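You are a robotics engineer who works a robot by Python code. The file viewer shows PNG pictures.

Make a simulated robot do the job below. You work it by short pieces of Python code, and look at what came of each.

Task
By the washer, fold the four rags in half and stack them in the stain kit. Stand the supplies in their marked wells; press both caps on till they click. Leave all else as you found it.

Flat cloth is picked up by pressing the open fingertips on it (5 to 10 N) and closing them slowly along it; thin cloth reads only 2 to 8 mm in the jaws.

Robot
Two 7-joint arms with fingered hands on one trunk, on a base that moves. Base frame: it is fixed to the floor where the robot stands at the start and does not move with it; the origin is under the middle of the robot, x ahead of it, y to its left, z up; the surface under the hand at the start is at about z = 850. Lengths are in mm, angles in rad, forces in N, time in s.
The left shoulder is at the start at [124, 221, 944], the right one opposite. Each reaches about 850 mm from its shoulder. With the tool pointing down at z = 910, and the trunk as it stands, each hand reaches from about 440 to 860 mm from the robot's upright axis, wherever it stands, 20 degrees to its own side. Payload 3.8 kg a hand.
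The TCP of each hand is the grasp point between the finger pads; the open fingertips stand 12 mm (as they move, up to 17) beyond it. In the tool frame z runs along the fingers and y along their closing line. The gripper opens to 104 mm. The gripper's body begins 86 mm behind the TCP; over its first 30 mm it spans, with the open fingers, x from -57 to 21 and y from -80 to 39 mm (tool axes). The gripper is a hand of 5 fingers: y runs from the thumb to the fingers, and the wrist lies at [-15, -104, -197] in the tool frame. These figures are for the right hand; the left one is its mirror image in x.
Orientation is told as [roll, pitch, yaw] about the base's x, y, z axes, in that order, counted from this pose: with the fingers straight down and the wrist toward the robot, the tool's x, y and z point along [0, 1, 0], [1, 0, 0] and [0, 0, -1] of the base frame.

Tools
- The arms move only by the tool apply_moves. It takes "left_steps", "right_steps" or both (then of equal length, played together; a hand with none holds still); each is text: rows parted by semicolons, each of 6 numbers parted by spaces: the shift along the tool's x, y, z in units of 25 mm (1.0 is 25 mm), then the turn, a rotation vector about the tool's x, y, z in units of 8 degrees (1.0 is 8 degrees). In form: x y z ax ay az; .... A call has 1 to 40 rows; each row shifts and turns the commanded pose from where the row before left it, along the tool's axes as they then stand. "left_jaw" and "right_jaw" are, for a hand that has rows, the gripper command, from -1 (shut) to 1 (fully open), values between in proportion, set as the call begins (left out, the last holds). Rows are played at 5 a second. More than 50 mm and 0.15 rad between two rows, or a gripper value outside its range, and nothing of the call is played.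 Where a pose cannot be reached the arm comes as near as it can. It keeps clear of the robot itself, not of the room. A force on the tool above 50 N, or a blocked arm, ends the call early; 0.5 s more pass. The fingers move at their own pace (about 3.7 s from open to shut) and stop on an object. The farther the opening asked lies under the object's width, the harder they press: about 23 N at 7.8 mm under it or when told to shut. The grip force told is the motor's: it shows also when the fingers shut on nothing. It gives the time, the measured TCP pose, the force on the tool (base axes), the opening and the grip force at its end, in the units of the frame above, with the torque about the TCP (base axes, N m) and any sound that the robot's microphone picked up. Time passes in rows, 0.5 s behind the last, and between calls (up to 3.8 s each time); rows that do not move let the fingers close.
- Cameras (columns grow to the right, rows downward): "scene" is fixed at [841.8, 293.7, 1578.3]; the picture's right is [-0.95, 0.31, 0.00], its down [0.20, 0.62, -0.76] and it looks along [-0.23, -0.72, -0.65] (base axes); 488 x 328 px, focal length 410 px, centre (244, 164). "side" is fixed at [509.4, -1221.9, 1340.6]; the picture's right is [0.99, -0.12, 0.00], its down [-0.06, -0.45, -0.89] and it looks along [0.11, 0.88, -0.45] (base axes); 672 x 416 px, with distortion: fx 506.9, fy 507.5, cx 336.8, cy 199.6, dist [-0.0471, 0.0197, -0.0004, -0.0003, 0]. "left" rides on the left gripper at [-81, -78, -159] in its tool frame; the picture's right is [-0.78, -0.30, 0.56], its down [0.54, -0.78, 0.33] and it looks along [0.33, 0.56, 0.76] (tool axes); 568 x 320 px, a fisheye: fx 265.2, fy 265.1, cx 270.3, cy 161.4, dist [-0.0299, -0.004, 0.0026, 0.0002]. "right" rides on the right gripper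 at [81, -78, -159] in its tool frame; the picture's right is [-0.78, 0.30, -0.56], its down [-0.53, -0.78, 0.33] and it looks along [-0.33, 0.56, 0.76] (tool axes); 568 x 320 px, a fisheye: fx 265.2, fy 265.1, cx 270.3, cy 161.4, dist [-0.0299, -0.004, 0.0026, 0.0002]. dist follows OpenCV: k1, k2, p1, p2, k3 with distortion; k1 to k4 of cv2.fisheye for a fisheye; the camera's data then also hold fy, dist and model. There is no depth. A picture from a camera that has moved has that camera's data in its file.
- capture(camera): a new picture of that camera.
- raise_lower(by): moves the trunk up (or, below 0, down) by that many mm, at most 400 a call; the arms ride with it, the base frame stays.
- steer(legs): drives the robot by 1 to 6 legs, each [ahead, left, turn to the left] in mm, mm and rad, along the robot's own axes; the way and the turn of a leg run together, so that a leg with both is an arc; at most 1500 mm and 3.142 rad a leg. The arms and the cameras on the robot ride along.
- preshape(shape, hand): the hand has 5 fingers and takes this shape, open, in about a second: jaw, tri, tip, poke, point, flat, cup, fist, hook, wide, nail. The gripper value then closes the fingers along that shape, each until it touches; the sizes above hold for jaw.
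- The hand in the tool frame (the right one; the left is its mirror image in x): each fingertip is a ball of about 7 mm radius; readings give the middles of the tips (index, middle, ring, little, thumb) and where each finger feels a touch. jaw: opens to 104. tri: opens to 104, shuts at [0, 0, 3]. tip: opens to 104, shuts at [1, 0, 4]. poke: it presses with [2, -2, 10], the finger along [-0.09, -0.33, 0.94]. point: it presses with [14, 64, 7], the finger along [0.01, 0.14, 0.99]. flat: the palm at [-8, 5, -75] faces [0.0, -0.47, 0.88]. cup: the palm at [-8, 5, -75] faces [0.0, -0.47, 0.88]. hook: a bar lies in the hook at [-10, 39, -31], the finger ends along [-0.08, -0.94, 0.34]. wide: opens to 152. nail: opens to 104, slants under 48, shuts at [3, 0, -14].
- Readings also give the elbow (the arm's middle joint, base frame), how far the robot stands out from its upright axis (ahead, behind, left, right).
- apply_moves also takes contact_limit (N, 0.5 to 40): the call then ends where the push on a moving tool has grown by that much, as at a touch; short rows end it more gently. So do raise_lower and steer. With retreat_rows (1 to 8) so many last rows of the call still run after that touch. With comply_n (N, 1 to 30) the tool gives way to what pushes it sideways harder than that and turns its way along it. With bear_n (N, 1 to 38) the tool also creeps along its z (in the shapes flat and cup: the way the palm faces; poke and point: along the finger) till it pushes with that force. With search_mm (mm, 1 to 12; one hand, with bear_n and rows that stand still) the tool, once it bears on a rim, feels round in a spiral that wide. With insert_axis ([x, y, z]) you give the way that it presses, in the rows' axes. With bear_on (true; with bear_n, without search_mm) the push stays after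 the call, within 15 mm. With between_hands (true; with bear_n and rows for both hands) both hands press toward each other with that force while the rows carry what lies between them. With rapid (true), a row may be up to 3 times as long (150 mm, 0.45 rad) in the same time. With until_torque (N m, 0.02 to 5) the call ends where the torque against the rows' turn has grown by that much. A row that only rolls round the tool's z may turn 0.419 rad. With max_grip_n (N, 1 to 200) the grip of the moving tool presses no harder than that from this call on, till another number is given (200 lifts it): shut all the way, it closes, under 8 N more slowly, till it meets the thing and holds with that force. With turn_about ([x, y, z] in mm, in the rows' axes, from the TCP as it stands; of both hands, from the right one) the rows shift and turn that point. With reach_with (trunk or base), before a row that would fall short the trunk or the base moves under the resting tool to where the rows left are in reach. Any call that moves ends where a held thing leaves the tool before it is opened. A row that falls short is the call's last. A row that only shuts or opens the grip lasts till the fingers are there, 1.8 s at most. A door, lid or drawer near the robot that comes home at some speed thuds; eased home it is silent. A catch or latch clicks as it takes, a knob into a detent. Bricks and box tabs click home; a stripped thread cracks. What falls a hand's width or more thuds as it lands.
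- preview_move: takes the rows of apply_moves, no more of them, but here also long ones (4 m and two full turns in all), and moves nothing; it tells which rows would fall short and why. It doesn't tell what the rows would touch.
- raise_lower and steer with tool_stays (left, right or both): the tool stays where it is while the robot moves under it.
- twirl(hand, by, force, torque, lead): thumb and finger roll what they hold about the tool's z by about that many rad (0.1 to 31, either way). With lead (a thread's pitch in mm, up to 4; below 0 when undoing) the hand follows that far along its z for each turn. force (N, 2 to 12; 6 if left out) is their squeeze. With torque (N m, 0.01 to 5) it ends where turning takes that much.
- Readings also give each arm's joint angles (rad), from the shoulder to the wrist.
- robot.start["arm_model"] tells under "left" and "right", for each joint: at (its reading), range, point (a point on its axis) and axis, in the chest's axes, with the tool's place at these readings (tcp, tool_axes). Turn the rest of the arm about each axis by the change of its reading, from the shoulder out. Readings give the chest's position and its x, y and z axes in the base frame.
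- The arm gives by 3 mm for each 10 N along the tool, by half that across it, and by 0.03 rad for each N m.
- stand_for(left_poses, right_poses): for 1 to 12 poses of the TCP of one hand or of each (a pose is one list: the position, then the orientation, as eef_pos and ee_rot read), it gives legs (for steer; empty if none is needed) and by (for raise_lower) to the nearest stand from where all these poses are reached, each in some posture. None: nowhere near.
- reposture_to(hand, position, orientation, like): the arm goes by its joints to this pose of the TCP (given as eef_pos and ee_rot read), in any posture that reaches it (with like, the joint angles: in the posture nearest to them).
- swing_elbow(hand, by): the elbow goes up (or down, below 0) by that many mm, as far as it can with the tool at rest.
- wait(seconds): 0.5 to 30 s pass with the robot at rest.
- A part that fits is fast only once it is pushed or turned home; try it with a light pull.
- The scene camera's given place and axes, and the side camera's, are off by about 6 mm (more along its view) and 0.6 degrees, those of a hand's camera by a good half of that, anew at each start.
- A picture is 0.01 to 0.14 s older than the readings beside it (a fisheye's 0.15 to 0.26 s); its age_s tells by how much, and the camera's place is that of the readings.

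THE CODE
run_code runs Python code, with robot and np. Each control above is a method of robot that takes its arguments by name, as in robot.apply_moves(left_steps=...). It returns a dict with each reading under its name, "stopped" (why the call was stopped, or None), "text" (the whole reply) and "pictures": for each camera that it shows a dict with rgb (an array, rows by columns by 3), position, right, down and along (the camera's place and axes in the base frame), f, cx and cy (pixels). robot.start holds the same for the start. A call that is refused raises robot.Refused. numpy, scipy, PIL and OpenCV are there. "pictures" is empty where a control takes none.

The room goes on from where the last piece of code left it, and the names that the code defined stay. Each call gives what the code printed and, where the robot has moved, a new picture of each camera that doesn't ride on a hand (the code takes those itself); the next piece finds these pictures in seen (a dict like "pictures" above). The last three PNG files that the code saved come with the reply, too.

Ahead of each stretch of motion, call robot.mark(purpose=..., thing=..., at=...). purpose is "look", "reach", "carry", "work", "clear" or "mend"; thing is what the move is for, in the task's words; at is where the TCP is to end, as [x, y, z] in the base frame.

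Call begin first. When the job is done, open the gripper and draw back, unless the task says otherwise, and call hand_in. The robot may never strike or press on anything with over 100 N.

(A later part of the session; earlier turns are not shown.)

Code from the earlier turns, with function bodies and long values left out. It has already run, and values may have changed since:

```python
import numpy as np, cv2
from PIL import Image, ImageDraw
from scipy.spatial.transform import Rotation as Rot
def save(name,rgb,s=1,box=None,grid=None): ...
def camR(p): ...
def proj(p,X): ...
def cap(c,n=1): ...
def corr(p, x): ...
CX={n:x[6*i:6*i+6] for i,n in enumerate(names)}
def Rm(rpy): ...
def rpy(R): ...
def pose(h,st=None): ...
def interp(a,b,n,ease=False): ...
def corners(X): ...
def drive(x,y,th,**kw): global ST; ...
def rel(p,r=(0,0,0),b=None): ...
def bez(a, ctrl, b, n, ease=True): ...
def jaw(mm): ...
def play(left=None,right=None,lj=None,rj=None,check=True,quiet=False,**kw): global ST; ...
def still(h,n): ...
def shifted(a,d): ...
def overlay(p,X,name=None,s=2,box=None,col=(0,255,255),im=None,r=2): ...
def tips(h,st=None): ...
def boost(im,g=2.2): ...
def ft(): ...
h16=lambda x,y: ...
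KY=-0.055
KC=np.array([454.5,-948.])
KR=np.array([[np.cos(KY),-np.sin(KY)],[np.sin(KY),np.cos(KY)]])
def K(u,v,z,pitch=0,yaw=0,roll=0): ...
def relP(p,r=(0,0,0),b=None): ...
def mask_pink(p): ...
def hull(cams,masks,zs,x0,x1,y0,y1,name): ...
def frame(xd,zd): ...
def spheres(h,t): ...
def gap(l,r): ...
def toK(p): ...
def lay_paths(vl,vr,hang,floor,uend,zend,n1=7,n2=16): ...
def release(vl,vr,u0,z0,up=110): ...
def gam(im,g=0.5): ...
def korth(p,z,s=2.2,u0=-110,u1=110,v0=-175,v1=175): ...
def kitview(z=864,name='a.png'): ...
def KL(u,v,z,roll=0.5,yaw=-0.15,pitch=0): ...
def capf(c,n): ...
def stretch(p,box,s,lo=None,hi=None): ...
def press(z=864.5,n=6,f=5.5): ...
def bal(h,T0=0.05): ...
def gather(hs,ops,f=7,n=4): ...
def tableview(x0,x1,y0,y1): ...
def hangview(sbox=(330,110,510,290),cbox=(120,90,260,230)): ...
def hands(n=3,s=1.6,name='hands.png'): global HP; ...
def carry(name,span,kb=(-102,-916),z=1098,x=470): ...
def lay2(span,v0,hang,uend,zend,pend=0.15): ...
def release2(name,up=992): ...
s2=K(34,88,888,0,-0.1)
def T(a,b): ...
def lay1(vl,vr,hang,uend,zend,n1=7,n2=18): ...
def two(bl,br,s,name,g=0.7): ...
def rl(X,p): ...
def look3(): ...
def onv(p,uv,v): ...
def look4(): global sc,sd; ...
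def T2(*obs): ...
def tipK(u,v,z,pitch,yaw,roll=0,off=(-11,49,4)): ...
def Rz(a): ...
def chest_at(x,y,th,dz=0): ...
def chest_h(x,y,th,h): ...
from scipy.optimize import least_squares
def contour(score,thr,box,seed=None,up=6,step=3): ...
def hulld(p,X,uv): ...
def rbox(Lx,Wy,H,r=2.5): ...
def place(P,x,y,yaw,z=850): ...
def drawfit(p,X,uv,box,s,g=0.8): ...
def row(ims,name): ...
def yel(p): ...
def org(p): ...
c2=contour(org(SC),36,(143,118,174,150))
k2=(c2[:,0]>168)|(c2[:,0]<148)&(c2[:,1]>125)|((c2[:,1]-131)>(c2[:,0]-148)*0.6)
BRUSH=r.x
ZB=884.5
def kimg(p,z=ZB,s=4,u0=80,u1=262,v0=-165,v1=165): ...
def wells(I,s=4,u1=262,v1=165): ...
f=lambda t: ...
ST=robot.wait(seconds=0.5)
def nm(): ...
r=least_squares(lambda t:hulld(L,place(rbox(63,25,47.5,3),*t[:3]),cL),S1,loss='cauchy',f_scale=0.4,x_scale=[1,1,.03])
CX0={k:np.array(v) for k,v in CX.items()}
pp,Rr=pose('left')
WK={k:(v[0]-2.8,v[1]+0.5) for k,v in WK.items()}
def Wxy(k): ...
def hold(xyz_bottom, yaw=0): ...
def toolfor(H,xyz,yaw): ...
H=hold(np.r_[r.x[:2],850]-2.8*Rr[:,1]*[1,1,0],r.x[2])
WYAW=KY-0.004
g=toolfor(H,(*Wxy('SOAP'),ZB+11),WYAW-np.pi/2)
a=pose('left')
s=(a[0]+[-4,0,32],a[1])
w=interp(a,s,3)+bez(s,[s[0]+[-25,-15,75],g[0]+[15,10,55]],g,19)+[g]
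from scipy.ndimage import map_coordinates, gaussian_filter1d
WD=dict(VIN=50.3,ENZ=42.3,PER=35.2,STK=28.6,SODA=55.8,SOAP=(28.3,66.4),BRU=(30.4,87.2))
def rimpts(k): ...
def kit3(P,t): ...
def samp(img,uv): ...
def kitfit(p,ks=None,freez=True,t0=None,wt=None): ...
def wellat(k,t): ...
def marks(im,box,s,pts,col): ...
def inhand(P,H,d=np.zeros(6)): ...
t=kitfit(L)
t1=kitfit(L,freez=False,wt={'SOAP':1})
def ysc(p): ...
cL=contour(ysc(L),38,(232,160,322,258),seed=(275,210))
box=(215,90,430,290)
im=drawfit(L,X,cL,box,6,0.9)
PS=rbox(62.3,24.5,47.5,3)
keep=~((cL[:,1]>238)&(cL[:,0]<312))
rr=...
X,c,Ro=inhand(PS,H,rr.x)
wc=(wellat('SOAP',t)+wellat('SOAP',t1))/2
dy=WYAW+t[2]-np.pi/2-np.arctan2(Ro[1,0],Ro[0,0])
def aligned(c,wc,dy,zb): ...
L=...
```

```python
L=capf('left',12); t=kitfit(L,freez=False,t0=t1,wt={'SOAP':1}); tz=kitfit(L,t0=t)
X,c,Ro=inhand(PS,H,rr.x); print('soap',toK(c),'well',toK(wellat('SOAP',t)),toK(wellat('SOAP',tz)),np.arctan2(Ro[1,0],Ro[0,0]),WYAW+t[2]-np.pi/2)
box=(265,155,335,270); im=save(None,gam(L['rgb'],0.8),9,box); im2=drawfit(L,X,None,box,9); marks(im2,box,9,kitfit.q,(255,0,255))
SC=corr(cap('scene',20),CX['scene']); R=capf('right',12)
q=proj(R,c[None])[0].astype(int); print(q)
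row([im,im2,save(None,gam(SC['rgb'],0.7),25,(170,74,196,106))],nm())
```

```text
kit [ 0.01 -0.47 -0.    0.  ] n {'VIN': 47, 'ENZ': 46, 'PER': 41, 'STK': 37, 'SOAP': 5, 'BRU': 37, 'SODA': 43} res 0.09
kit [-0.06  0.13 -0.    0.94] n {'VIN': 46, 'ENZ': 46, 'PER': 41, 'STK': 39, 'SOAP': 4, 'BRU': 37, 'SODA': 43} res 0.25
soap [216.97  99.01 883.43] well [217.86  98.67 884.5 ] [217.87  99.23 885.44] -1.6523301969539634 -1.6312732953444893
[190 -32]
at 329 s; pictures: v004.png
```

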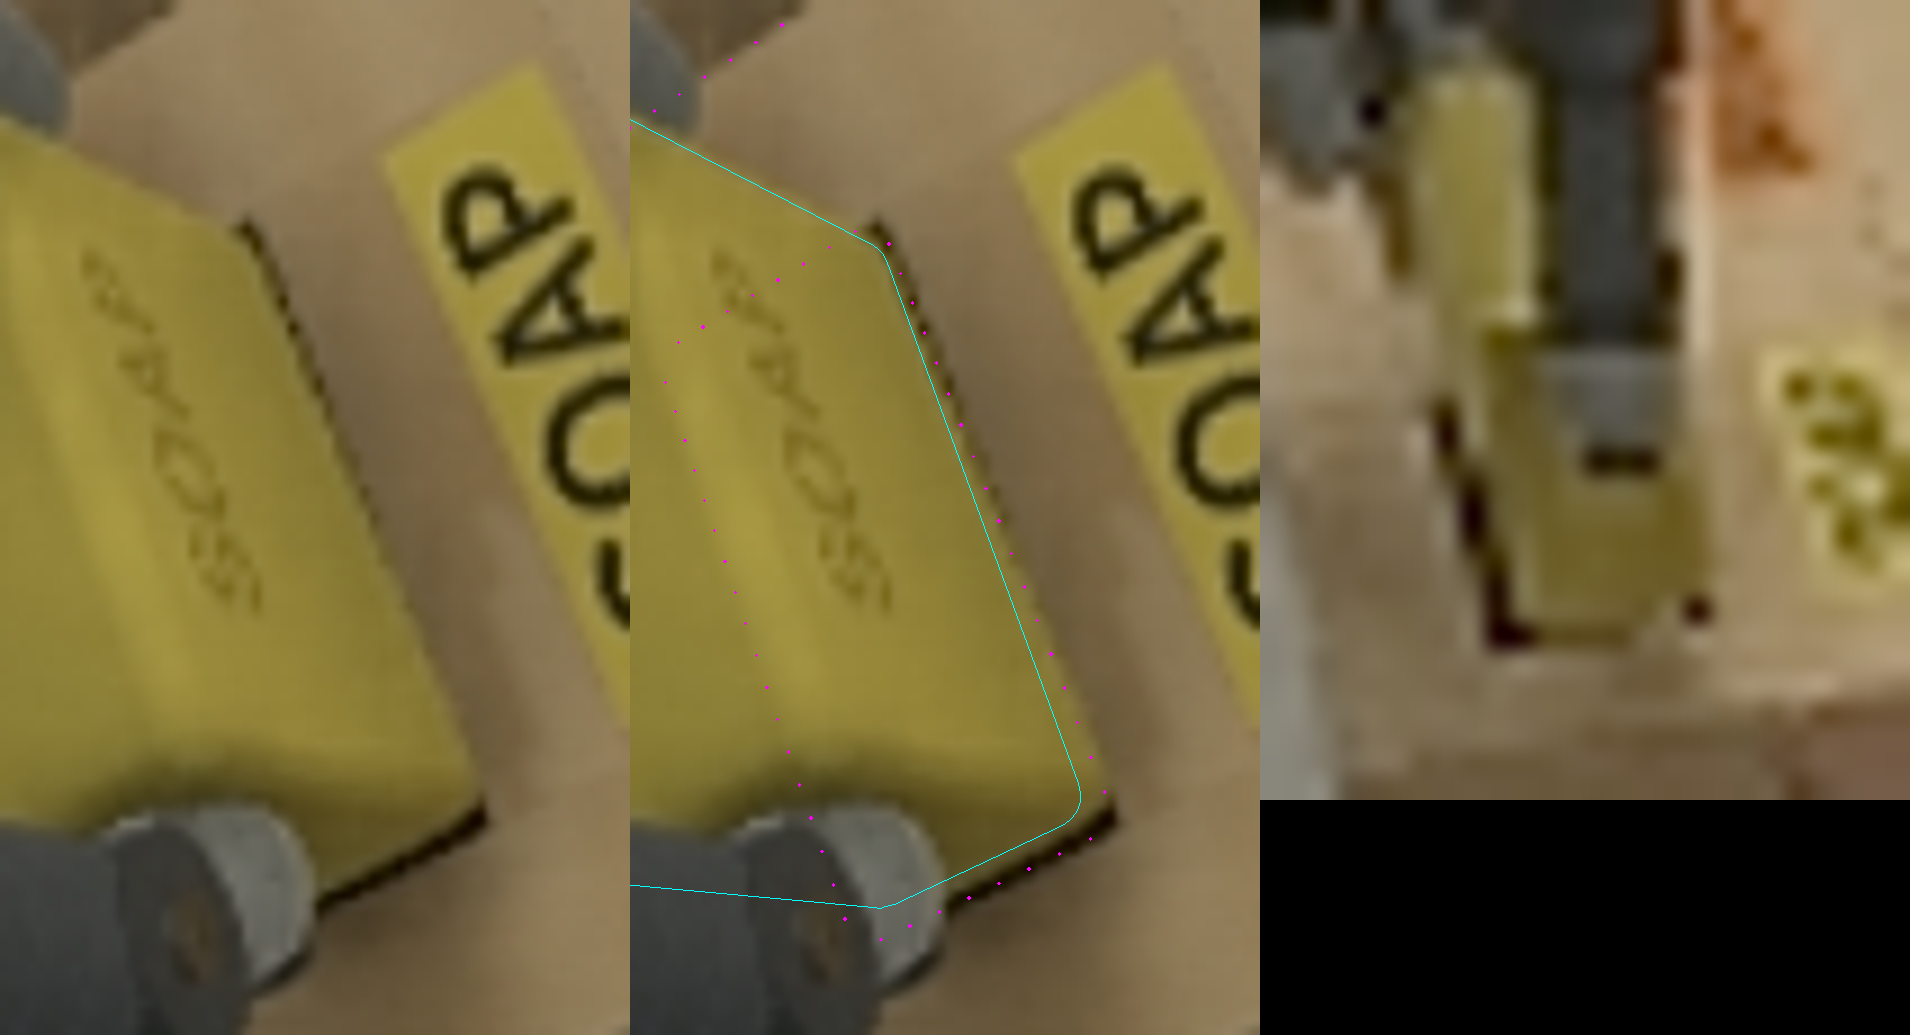

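```python
wc=np.r_[c[:2]+KR@np.array([2.2,0]),0]
g1=aligned(c,wc,-0.02,ZB+0.5); g2=aligned(c,wc,-0.02,856.5)
play([g1]+interp(g1,g2,6),None,contact_limit=3); ft()
L=capf('left',4); row([save(None,gam(L['rgb'],0.9),5,(200,130,400,300)),save(None,gam(cap('scene',6)['rgb'],0.7),10,(150,40,230,125))],nm())
```

```text
t 330.8 stopped: stopped in row 7 (left hand): the force on the tool changed by as much as was asked; the commanded pose now lies on the row's line, as far along as the tool got
left [675.1, -858.0, 900.2] [0.003, -0.021, -1.649] F [0.1, -0.2, -0.2] T [0.01, 0.01, -0.01] w 57.0 g 14.9 q [1.169, 0.908, -0.756, 1.246, 1.686, -1.401, -0.991] el [422.9, -576.9, 1041.1]
{'left_touch': [[-5.7, 33.4, 3.8], [10.9, 32.9, 3.9], None, None, [0.0, -31.1, 2.9]], "left joints allow a turn about the tool's z of": [0.873, -3.84], 'trunk travel left (down, up)': [-207.0, 249.0], 'robot x, y, heading': [13.0, -856.0, -0.496], 'stands out': [660.0, 380.0, 510.0, 570.0], 'chest position': [24.5, -860.1, 1133.6], 'stopped in row 7 (left hand)': "the force on the tool changed by as much as was asked; the commanded pose now lies on the row's line, as far along as the tool got"}
['left_fingertips: [[-6.0, 37.8, 3.9], [11.4, 38.3, 3.9], [28.0, 32.6, 0.7], [43.1, 34.3, -11.4], [-0.1, -36.2, 3.1]]', 'left_touch: [[-5.7, 33.4, 3.8], [10.9, 32.9, 3.9], -, -, [0.0, -31.1, 2.9]]', 'right_fingertips: [[5.8, 49.6, 4.2], [-10.5, 48.6, 3.9], [-27.5, 50.0, 0.1], [-43.0, 50.2, -14.3], [0.3, -49.8, 2.9]]']
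at 331 s; pictures: scene, side, v005.png
```

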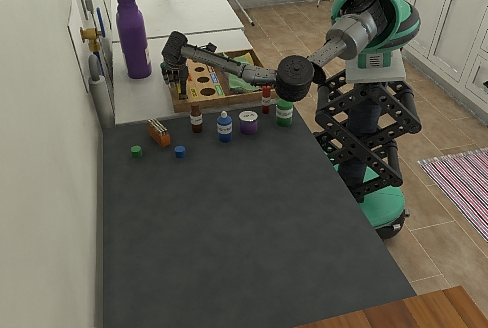

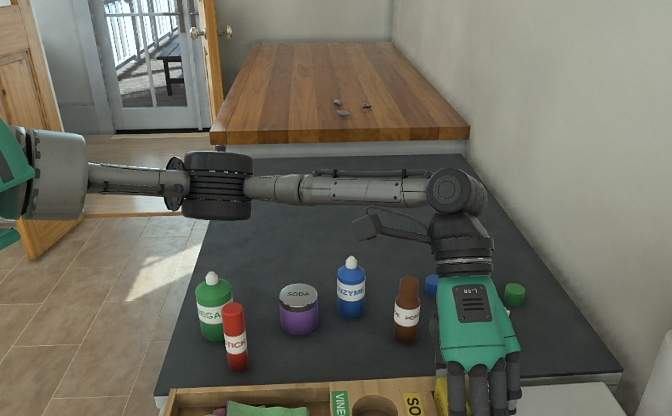

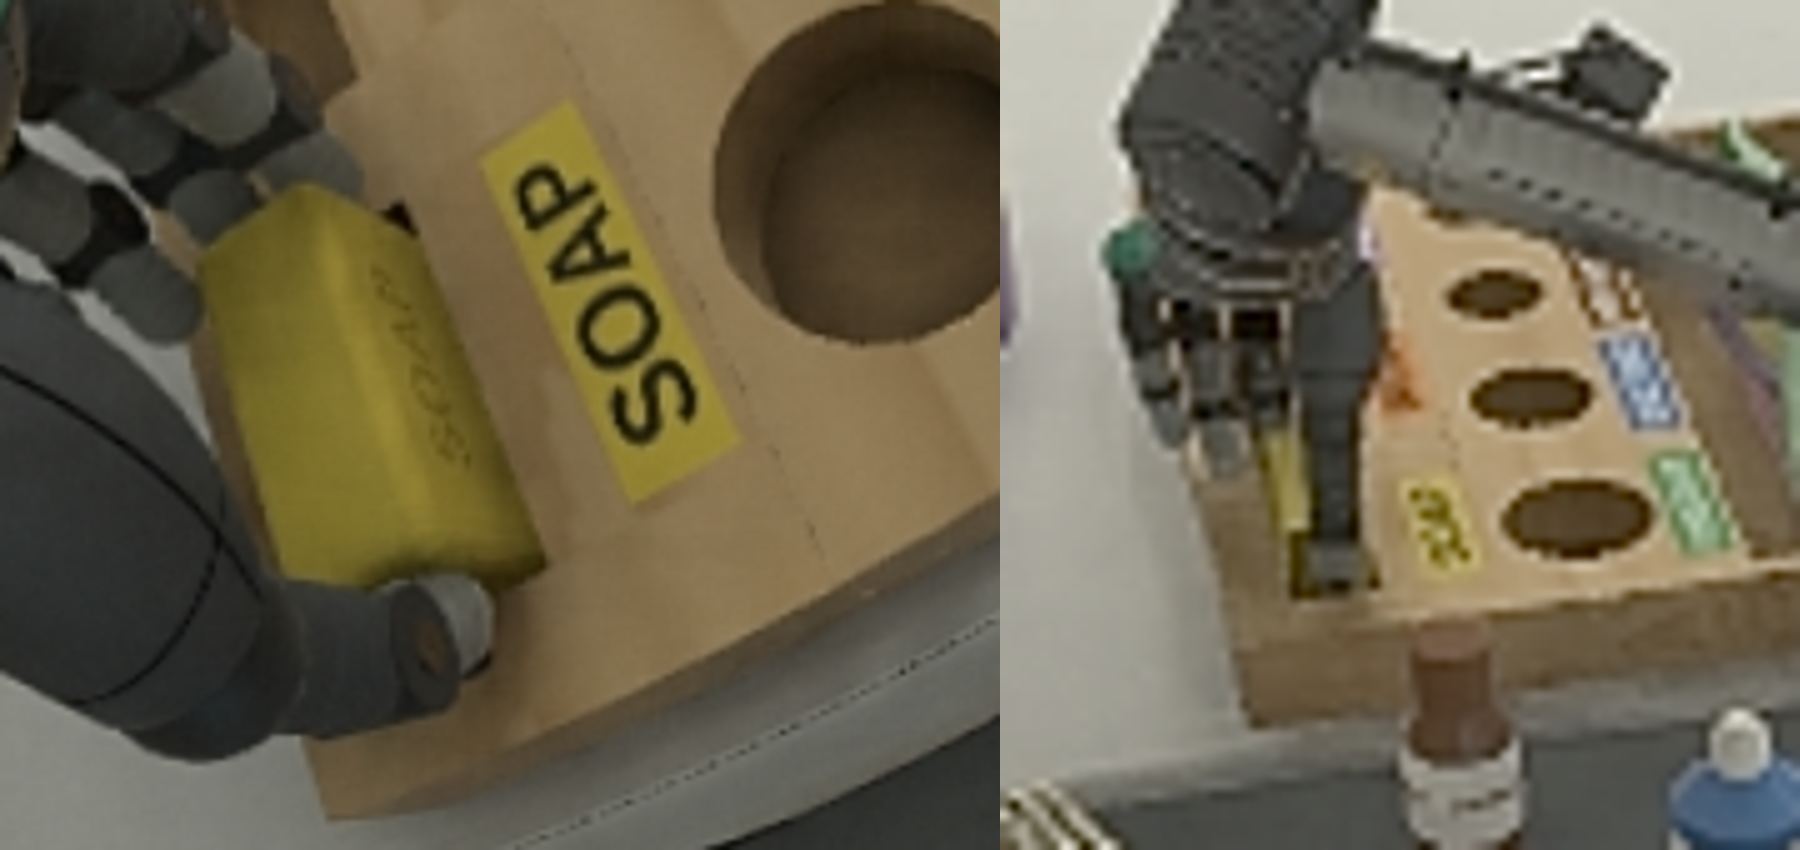

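```python
import inspect
print(pose('left'))
print(BRUSH)
```

```text
(array([ 675.1, -858. ,  900.2]), array([[ 1.  , -0.08,  0.  ],
       [-0.08, -1.  , -0.02],
       [ 0.  ,  0.02, -1.  ]]))
[ 783.27 -688.6     1.92   84.23   24.26   36.91   33.86    7.79   51.34]
at 331 s; pictures: none, as the robot has not moved
```

```python
sc=cap('scene',8); sd=cap('side',8); lf=cap('left',4)
save(nm(),gam(sc['rgb'],0.8),3)
save(nm(),gam(sd['rgb'],0.8),2)
save(nm(),gam(lf['rgb'],0.8),2)
print(ST['text'][:1500])
import dis
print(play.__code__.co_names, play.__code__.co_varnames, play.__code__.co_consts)
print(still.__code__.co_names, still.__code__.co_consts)
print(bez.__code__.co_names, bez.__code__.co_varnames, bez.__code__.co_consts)
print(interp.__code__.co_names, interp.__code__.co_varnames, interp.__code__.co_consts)
print(jaw(74),jaw(104),jaw(0))
```

```text
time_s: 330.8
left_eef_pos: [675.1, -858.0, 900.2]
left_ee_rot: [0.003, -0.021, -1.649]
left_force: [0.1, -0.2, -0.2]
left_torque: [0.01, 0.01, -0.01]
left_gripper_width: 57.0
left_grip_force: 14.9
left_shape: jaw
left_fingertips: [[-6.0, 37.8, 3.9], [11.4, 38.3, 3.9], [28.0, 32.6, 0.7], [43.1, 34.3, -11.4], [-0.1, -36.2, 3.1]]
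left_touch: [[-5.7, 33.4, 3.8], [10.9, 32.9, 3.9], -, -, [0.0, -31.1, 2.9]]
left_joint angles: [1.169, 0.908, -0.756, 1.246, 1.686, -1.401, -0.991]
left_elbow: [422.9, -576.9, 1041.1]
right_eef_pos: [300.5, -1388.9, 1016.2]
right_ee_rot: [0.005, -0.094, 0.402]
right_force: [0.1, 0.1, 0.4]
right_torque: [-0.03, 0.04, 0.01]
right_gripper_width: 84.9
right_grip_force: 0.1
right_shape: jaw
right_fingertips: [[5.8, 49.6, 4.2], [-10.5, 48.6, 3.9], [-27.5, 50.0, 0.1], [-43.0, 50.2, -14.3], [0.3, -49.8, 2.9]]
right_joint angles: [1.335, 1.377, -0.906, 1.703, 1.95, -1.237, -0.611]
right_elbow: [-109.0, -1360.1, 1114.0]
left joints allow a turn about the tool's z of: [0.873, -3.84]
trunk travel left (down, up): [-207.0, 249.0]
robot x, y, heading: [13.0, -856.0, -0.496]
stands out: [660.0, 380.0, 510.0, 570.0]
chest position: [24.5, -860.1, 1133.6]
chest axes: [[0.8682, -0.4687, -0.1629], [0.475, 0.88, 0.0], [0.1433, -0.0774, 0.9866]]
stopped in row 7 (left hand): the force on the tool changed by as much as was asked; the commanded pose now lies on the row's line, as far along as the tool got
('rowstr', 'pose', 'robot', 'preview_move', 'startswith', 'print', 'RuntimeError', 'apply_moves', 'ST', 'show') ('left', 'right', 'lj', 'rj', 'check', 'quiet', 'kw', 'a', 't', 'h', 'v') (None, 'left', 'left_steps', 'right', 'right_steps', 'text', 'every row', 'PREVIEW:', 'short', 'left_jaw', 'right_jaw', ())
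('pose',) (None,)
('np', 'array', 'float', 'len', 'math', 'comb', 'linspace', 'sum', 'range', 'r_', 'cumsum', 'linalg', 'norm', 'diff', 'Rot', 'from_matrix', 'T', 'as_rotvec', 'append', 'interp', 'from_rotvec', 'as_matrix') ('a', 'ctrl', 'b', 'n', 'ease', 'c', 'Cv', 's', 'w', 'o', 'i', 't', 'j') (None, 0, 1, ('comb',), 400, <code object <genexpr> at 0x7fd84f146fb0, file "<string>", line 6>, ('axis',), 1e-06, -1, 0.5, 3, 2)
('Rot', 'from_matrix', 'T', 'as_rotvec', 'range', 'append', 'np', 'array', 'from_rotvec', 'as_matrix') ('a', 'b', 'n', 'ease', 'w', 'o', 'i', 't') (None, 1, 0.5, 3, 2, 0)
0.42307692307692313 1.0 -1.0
at 331 s; pictures: v006.png, v007.png, v008.png
```

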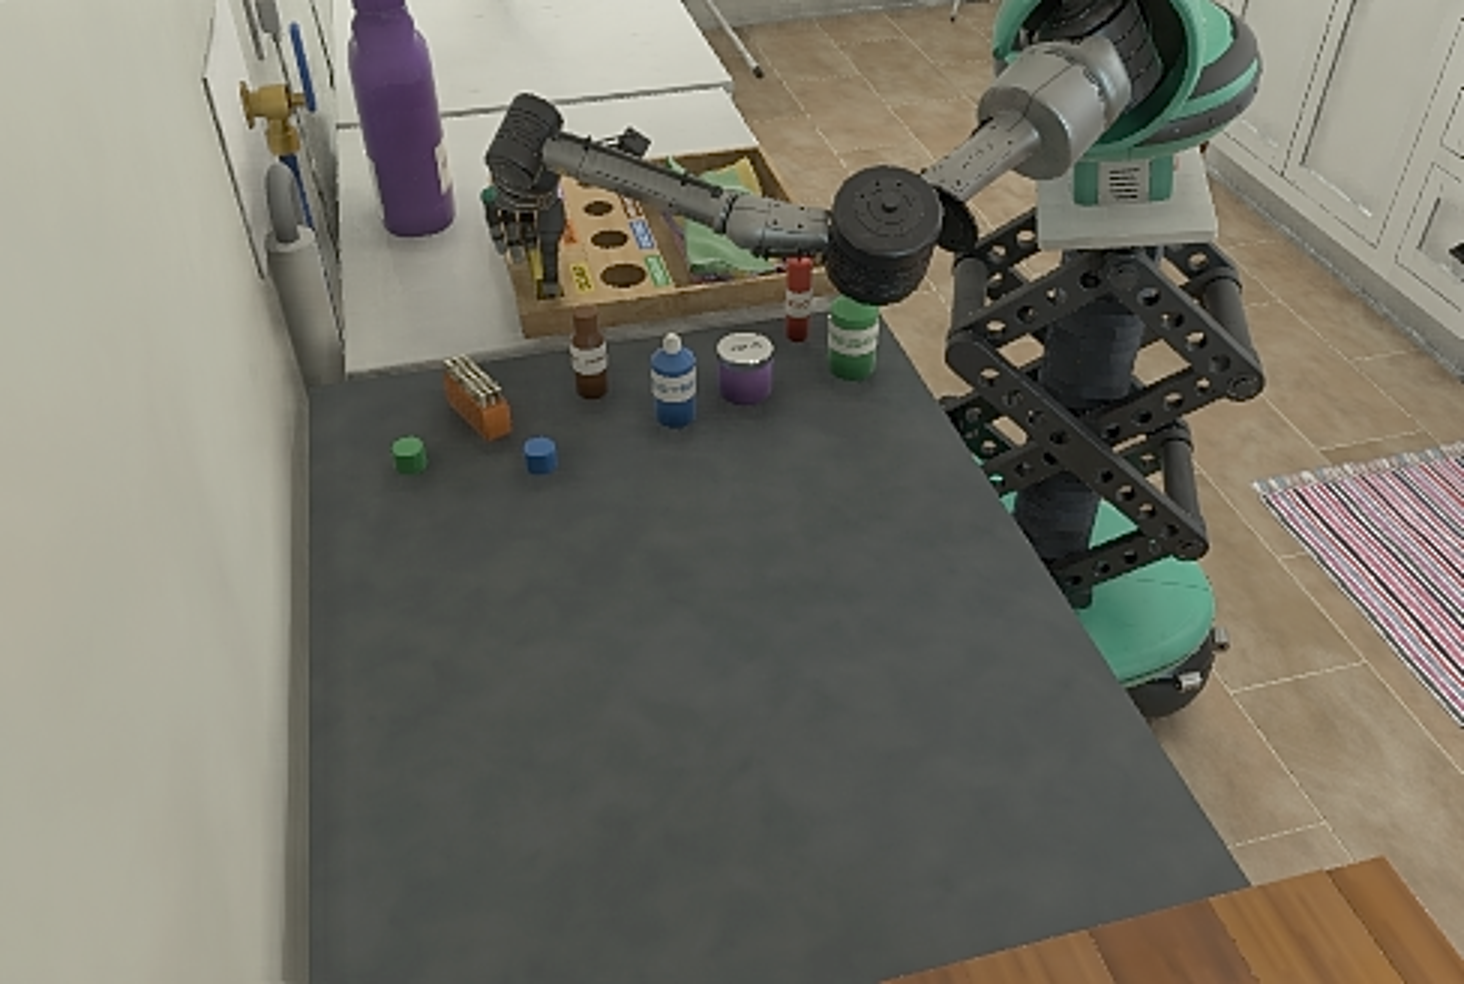

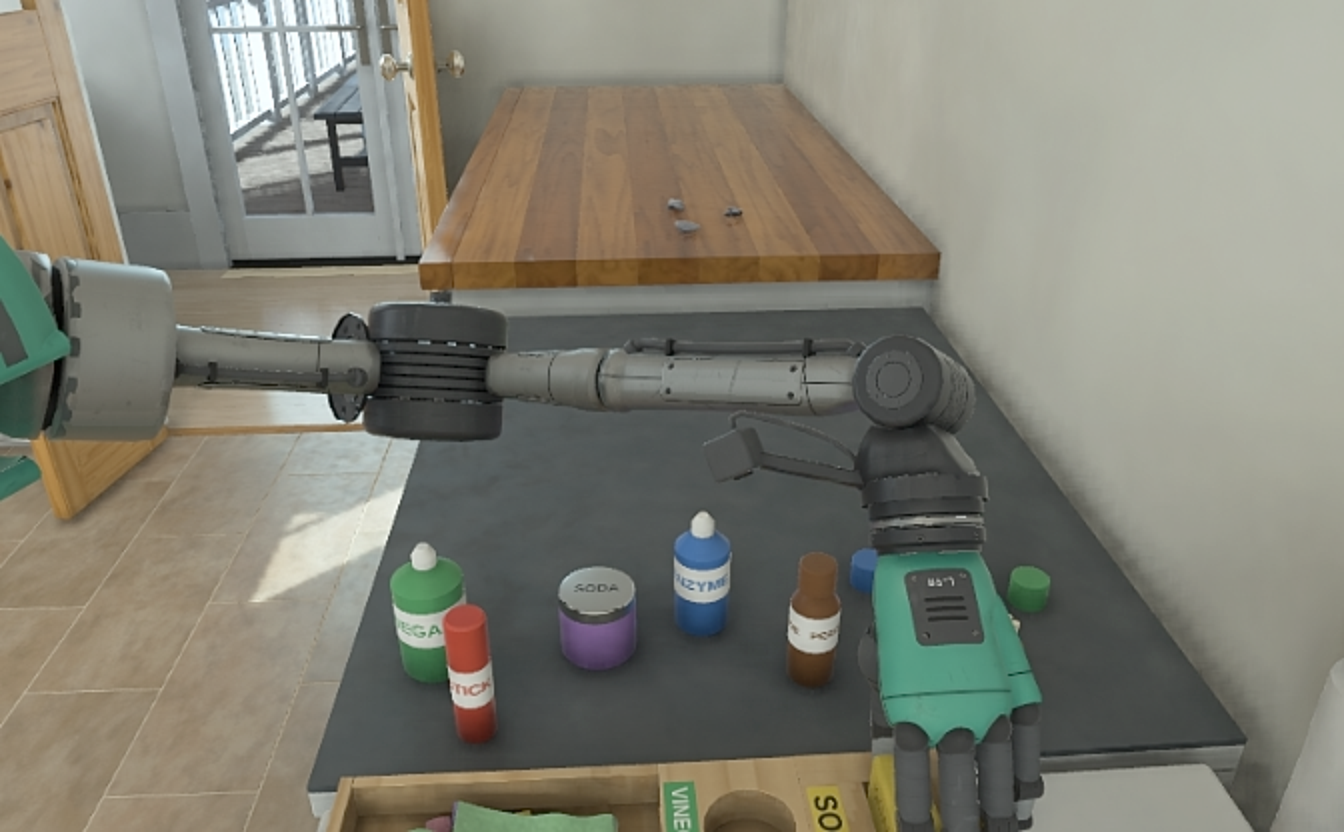

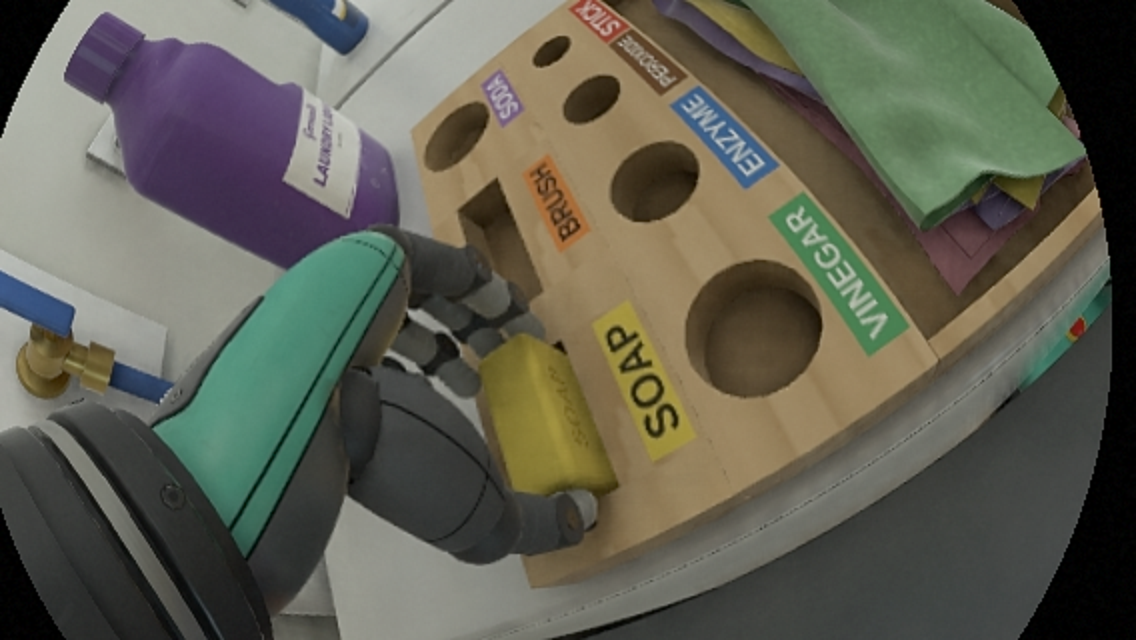

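```python
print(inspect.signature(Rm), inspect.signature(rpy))
a=pose('left')
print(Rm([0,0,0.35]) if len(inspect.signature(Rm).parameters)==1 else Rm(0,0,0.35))
def RY(y): 
    return Rz(y)@np.array([[0,1,0],[1,0,0],[0,0,-1.]]).T
print(RY(0.35))
byaw=BRUSH[2]-np.pi/2
Rb=RY(byaw)
hb=(np.array([BRUSH[0],BRUSH[1],932.])-2.5*Rb[:,0],Rb)
up=(a[0]+[0,0,36],a[1])
P=still('left',3)+interp(a,up,3)+bez(up,[up[0]+[10,0,35],hb[0]+[0,-30,45]],hb,20)+[hb]*3
for p in P: print(np.round(p[0],1), np.round(rpy(p[1]),2))
```

```text
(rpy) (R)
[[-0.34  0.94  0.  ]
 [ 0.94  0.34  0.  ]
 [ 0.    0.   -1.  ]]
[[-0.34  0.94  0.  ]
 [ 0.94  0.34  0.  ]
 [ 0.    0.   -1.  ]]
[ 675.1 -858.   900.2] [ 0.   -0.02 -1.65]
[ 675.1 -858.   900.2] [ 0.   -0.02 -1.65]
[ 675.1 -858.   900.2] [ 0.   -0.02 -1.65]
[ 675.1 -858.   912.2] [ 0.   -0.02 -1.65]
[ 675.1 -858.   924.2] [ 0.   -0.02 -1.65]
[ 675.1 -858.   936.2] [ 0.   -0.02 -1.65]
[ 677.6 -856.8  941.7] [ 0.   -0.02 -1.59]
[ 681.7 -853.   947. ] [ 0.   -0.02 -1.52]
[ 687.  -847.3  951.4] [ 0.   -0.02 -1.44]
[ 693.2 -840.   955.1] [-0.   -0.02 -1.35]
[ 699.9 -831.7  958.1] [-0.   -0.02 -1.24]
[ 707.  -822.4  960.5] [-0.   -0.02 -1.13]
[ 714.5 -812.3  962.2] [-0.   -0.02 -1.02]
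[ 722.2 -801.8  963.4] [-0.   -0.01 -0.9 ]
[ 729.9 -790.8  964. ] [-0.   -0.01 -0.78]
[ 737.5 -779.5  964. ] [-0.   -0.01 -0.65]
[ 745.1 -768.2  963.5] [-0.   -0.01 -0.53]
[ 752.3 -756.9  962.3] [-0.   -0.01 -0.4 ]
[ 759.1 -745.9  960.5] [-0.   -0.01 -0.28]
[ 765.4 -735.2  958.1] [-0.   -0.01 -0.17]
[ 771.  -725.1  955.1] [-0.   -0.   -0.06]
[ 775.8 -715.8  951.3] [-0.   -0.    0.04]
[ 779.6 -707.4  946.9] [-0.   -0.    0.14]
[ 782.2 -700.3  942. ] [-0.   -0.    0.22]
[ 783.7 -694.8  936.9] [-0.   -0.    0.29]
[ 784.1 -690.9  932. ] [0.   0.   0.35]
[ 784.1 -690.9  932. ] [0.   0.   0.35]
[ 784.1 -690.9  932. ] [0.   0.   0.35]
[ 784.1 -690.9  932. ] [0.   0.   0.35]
at 331 s; pictures: none, as the robot has not moved
```

```python
robot.mark(purpose='clear',thing='soap',at=[float(v) for v in up[0]])
play(left=P[:5],lj=jaw(72))
robot.mark(purpose='reach',thing='brush',at=[float(v) for v in hb[0]])
play(left=P[5:],lj=jaw(60))
lf=capf('left',4)
save(nm(),gam(lf['rgb'],0.8),2)
```

```text
t 333.1 stopped: None
left [673.9, -857.2, 923.4] [0.003, -0.02, -1.649] F [-0.3, -0.1, -0.1] T [0.0, -0.03, 0.01] w 72.0 g 0.2 q [1.206, 0.911, -0.744, 1.26, 1.686, -1.443, -0.96] el [425.9, -577.1, 1048.0]
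{"left joints allow a turn about the tool's z of": [0.873, -3.84], 'trunk travel left (down, up)': [-207.0, 249.0], 'robot x, y, heading': [12.9, -856.0, -0.496], 'stands out': [650.0, 380.0, 510.0, 570.0], 'chest position': [24.5, -860.1, 1133.7]}
t 338.0 stopped: None
left [784.6, -691.1, 932.7] [-0.004, 0.003, 0.342] F [0.2, -0.2, 0.3] T [0.01, 0.04, 0.02] w 60.0 g 0.1 q [1.23, 1.089, -0.848, 1.37, 0.754, -1.421, 0.99] el [409.9, -535.3, 1069.9]
{'left_mean force': [0.25, -0.2, 0.14], 'right_mean force': [0.26, 0.12, 0.41], "left joints allow a turn about the tool's z of": [1.571, -1.222], 'trunk travel left (down, up)': [-207.0, 249.0], 'robot x, y, heading': [13.0, -856.0, -0.496], 'stands out': [660.0, 380.0, 590.0, 570.0], 'chest position': [24.5, -860.0, 1134.0]}
at 338 s; pictures: scene, side, v009.png
```

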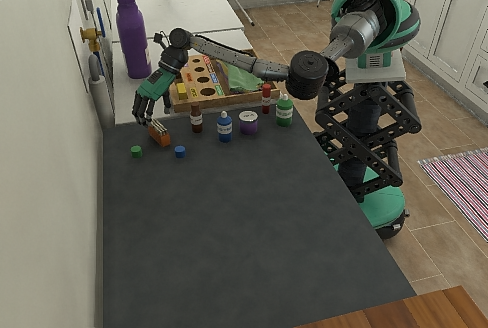

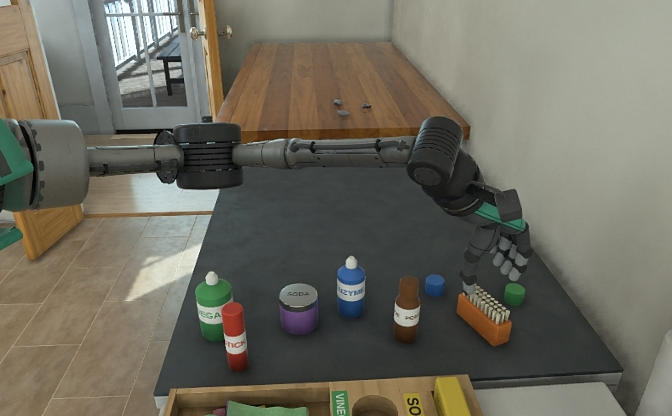

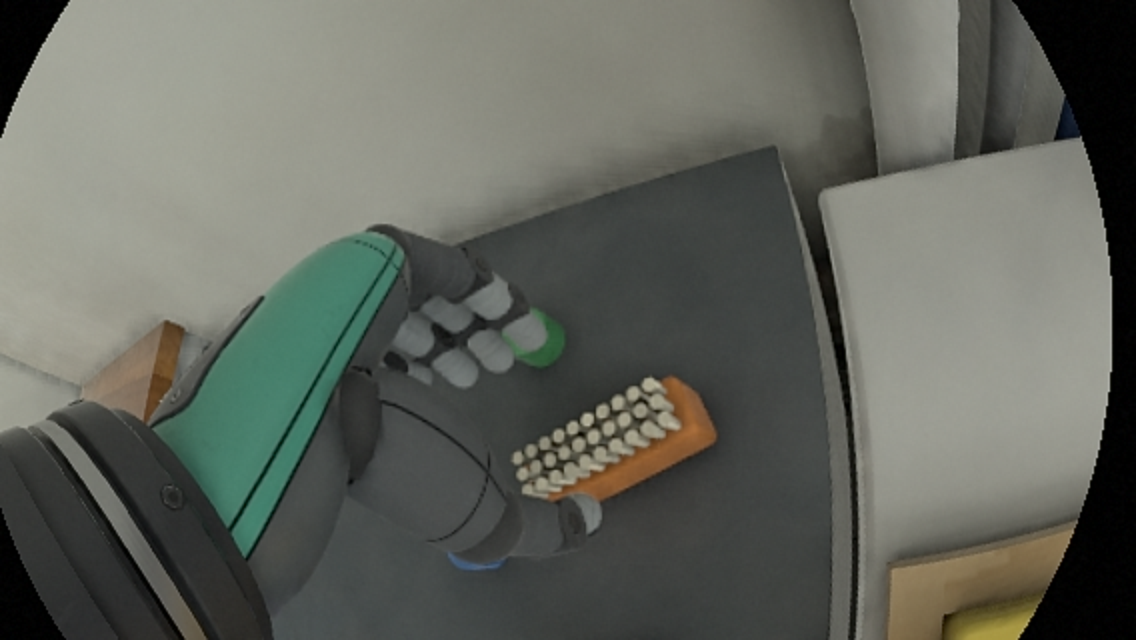

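```python
lf=capf('left',10); sd=cap('side',10); sc=cap('scene',10)
box=(245,175,370,265)
X=place(rbox(82,25,35),BRUSH[0],BRUSH[1],BRUSH[2])
im=save(None,gam(lf['rgb'],0.8),10,box,10)
im.save(nm())
row([drawfit(lf,X,None,box,5),drawfit(sd,X,None,(445,275,525,355),6),drawfit(sc,X,None,(140,112,180,152),12)],nm())
```

```text
at 338 s; pictures: v010.png, v011.png
```

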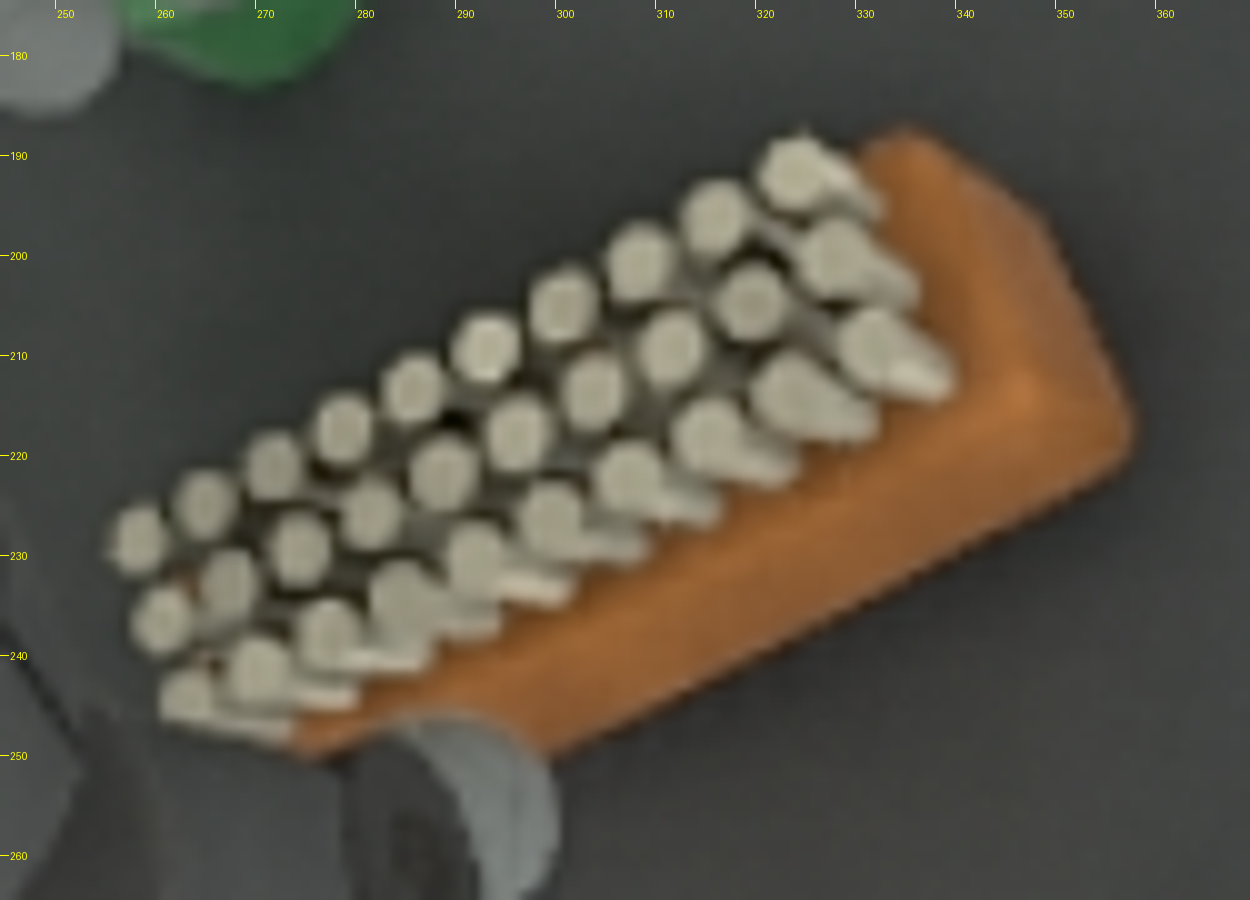

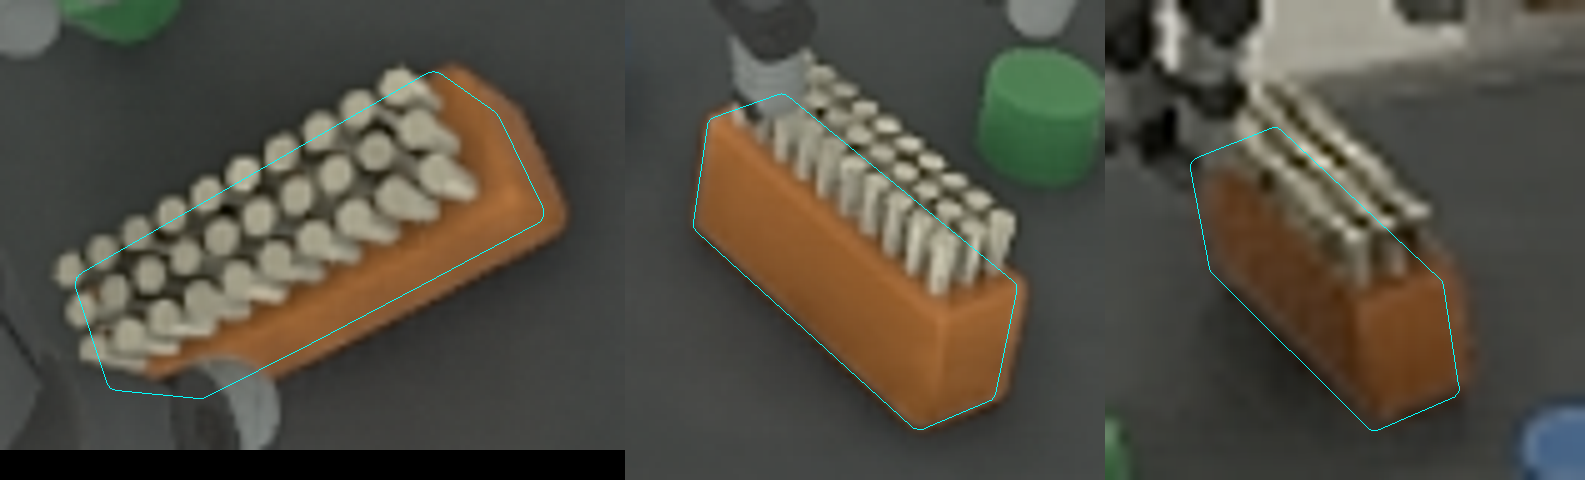

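```python
T1=[(138,541),(204,503),(272,466),(342,428),(412,388),(486,348),(562,305),(638,262),(715,217),(793,173)]
T2=[(160,620),(228,584),(298,549),(370,512),(443,474),(517,433),(593,391),(671,348),(751,303),(833,259)]
T3=[(186,700),(256,671),(328,635),(401,598),(475,558),(551,518),(629,477),(708,435),(790,392),(873,346)]
TU=np.array(T1+T2+T3)/10+[245-.5,175-.5]
def tufts(a,b,h): return np.array([[(4.5-i)*a,(j-1)*b,h] for j in range(3) for i in range(10)])
so=org(lf['rgb']); print(np.percentile(so[175:265,245:370],[5,50,80,95]))
cc=contour(so,0.5*np.percentile(so[175:265,245:370],92),box)
keep=((cc[:,0]>334)&(cc[:,1]<195)|(cc[:,0]>343)|((cc[:,0]>301)&(cc[:,1]>250-(cc[:,0]-300)*0.53-3)))
cb=cc[keep]
s2=org(sd['rgb']); bx2=(445,275,525,355); c2=contour(s2,0.5*np.percentile(s2[275:355,445:525],92),bx2)
k2=(c2[:,1]>297+(c2[:,0]-458)*0.85)&(c2[:,0]<500)|(c2[:,1]>323)&(c2[:,0]>=500)
c2=c2[k2]
def f(x):
    B=rbox(x[3],x[4],x[5])
    return np.r_[(proj(lf,place(tufts(x[6],x[7],x[8]),*x[:3]))-TU).ravel(),0.5*hulld(lf,place(B,*x[:3]),cb),0.5*hulld(sd,place(B,x[0]+x[9],x[1]+x[10],x[2]+x[11]),c2),(x[8]-51)*0.3,x[11]*20]
r=least_squares(f,[783,-693,1.92,83,26,36,7.5,7.8,51,0,0,0],loss='soft_l1',f_scale=0.5,x_scale=[1,1,.01,1,1,1,.1,.1,1,1,1,.01]); BF=r.x
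print(np.round(BF,2),np.median(abs(r.fun)))
X=place(rbox(*BF[3:6]),*BF[:3])
i1=marks(drawfit(lf,X,cb,box,7),box,7,proj(lf,place(tufts(*BF[6:9]),*BF[:3])),(0,0,255))
row([i1,drawfit(sd,place(rbox(*BF[3:6]),BF[0]+BF[9],BF[1]+BF[10],BF[2]+BF[11]),c2,bx2,8)],nm())
```

```text
Traceback (most recent call last):
  File "code138", line 6, in <module>
    so=org(lf['rgb']); print(np.percentile(so[175:265,245:370],[5,50,80,95]))
  File "code120", line 33, in org
    def org(p): r=p['rgb'].astype(float); return r[...,0]-r[...,2]
                  ~^^^^^^^
IndexError: only integers, slices (`:`), ellipsis (`...`), numpy.newaxis (`None`) and integer or boolean arrays are valid indices
at 338 s; pictures: none, as the robot has not moved
```

```python
so=org(lf); print(np.percentile(so[175:265,245:370],[5,50,80,95]))
cc=contour(so,0.5*np.percentile(so[175:265,245:370],92),box)
keep=((cc[:,0]>334)&(cc[:,1]<195)|(cc[:,0]>343)|((cc[:,0]>301)&(cc[:,1]>250-(cc[:,0]-300)*0.53-3)))
cb=cc[keep]
s2=org(sd); bx2=(445,275,525,355); c2=contour(s2,0.5*np.percentile(s2[275:355,445:525],92),bx2)
k2=(c2[:,1]>297+(c2[:,0]-458)*0.85)&(c2[:,0]<500)|(c2[:,1]>323)&(c2[:,0]>=500)
c2=c2[k2]
def f(x):
    B=rbox(x[3],x[4],x[5])
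    return np.r_[(proj(lf,place(tufts(x[6],x[7],x[8]),*x[:3]))-TU).ravel(),0.5*hulld(lf,place(B,*x[:3]),cb),0.5*hulld(sd,place(B,x[0]+x[9],x[1]+x[10],x[2]+x[11]),c2),(x[8]-51)*0.3,x[11]*20]
r=least_squares(f,[783,-693,1.92,83,26,36,-7.5,7.8,51,0,0,0],loss='soft_l1',f_scale=0.5,x_scale=[1,1,.01,1,1,1,.1,.1,1,1,1,.01]); BF=r.x
print(np.round(BF,2),np.median(abs(r.fun)))
X=place(rbox(*BF[3:6]),*BF[:3])
i1=marks(drawfit(lf,X,cb,box,7),box,7,proj(lf,place(tufts(*BF[6:9]),*BF[:3])),(0,0,255))
row([i1,drawfit(sd,place(rbox(*BF[3:6]),BF[0]+BF[9],BF[1]+BF[10],BF[2]+BF[11]),c2,bx2,8)],nm())
```

```text
[-1.4  1.4 25.3 87.6]
[ 782.37 -692.59    1.9    82.86   27.42   35.16    7.51    8.03   51.4     2.87    5.46    0.  ] 0.05297210379763584
at 338 s; pictures: v012.png
```

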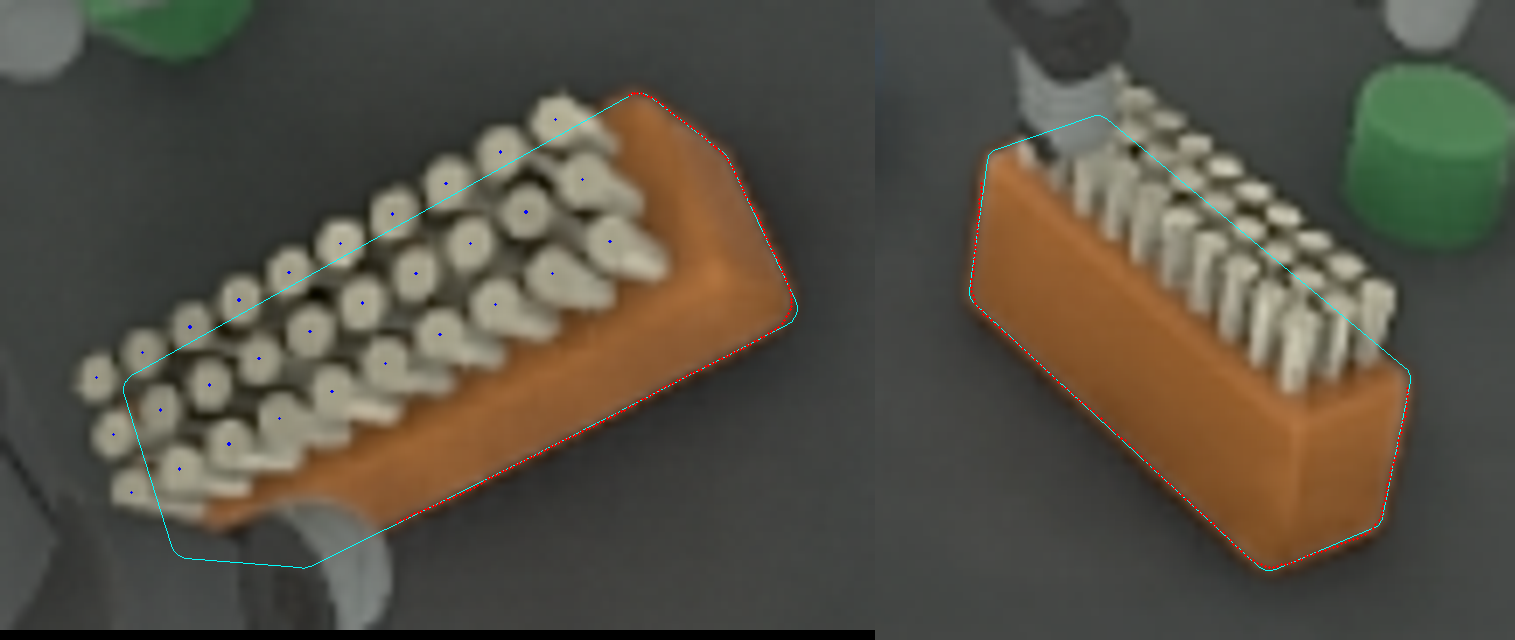

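```python
byaw=BF[2]-np.pi/2; Rb=RY(byaw)
gb=(np.array([BF[0],BF[1],882.5])-3*Rb[:,0],Rb)
robot.mark(purpose='reach',thing='brush',at=[float(v) for v in gb[0]])
play(left=interp(pose('left'),gb,5,ease=True),lj=jaw(40),contact_limit=5)
if ST['stopped'] is None:
    play(left=[gb]*6,lj=jaw(14),max_grip_n=15)
    print(ST['left_touch'],ST['left_fingertips'])
lf=capf('left',6); save(nm(),gam(lf['rgb'],0.8),6,(200,130,380,280),10)
```

```text
t 340.4 stopped: None
left [783.6, -695.1, 882.4] [0.004, -0.001, 0.342] F [-0.1, -0.1, 0.2] T [0.01, 0.02, 0.01] w 39.3 g 0.1 q [1.14, 1.075, -0.867, 1.365, 0.716, -1.335, 1.051] el [406.0, -535.0, 1054.9]
{"left joints allow a turn about the tool's z of": [1.571, -1.222], 'trunk travel left (down, up)': [-207.0, 249.0], 'robot x, y, heading': [12.9, -856.0, -0.496], 'stands out': [650.0, 380.0, 580.0, 570.0], 'chest position': [24.5, -860.1, 1134.0]}
t 341.8 stopped: None
left [783.1, -696.1, 881.7] [0.003, -0.002, 0.333] F [0.1, 0.0, 0.4] T [0.0, 0.04, 0.02] w 22.5 g 15.2 q [1.136, 1.079, -0.867, 1.37, 0.719, -1.33, 1.045] el [405.9, -534.1, 1054.9]
{'left_mean force': [0.09, -0.01, 0.54], 'left_touch': [[-5.5, 14.9, 3.7], [10.9, 14.0, 3.9], [27.2, 13.1, 0.2], None, [-0.7, -12.8, 3.5]], 'right_mean force': [0.2, 0.08, 0.47], "left joints allow a turn about the tool's z of": [1.571, -1.222], 'trunk travel left (down, up)': [-207.0, 249.0], 'robot x, y, heading': [12.9, -856.0, -0.496], 'stands out': [650.0, 380.0, 570.0, 570.0], 'chest position': [24.6, -860.0, 1134.0]}
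[[-5.5, 14.9, 3.7], [10.9, 14.0, 3.9], [27.2, 13.1, 0.2], None, [-0.7, -12.8, 3.5]] [[-5.5, 20.7, 4.4], [11.3, 18.7, 3.7], [28.3, 18.0, 0.4], [42.8, 16.8, -11.9], [-1.7, -18.1, 2.9]]
at 342 s; pictures: scene, side, v013.png
```

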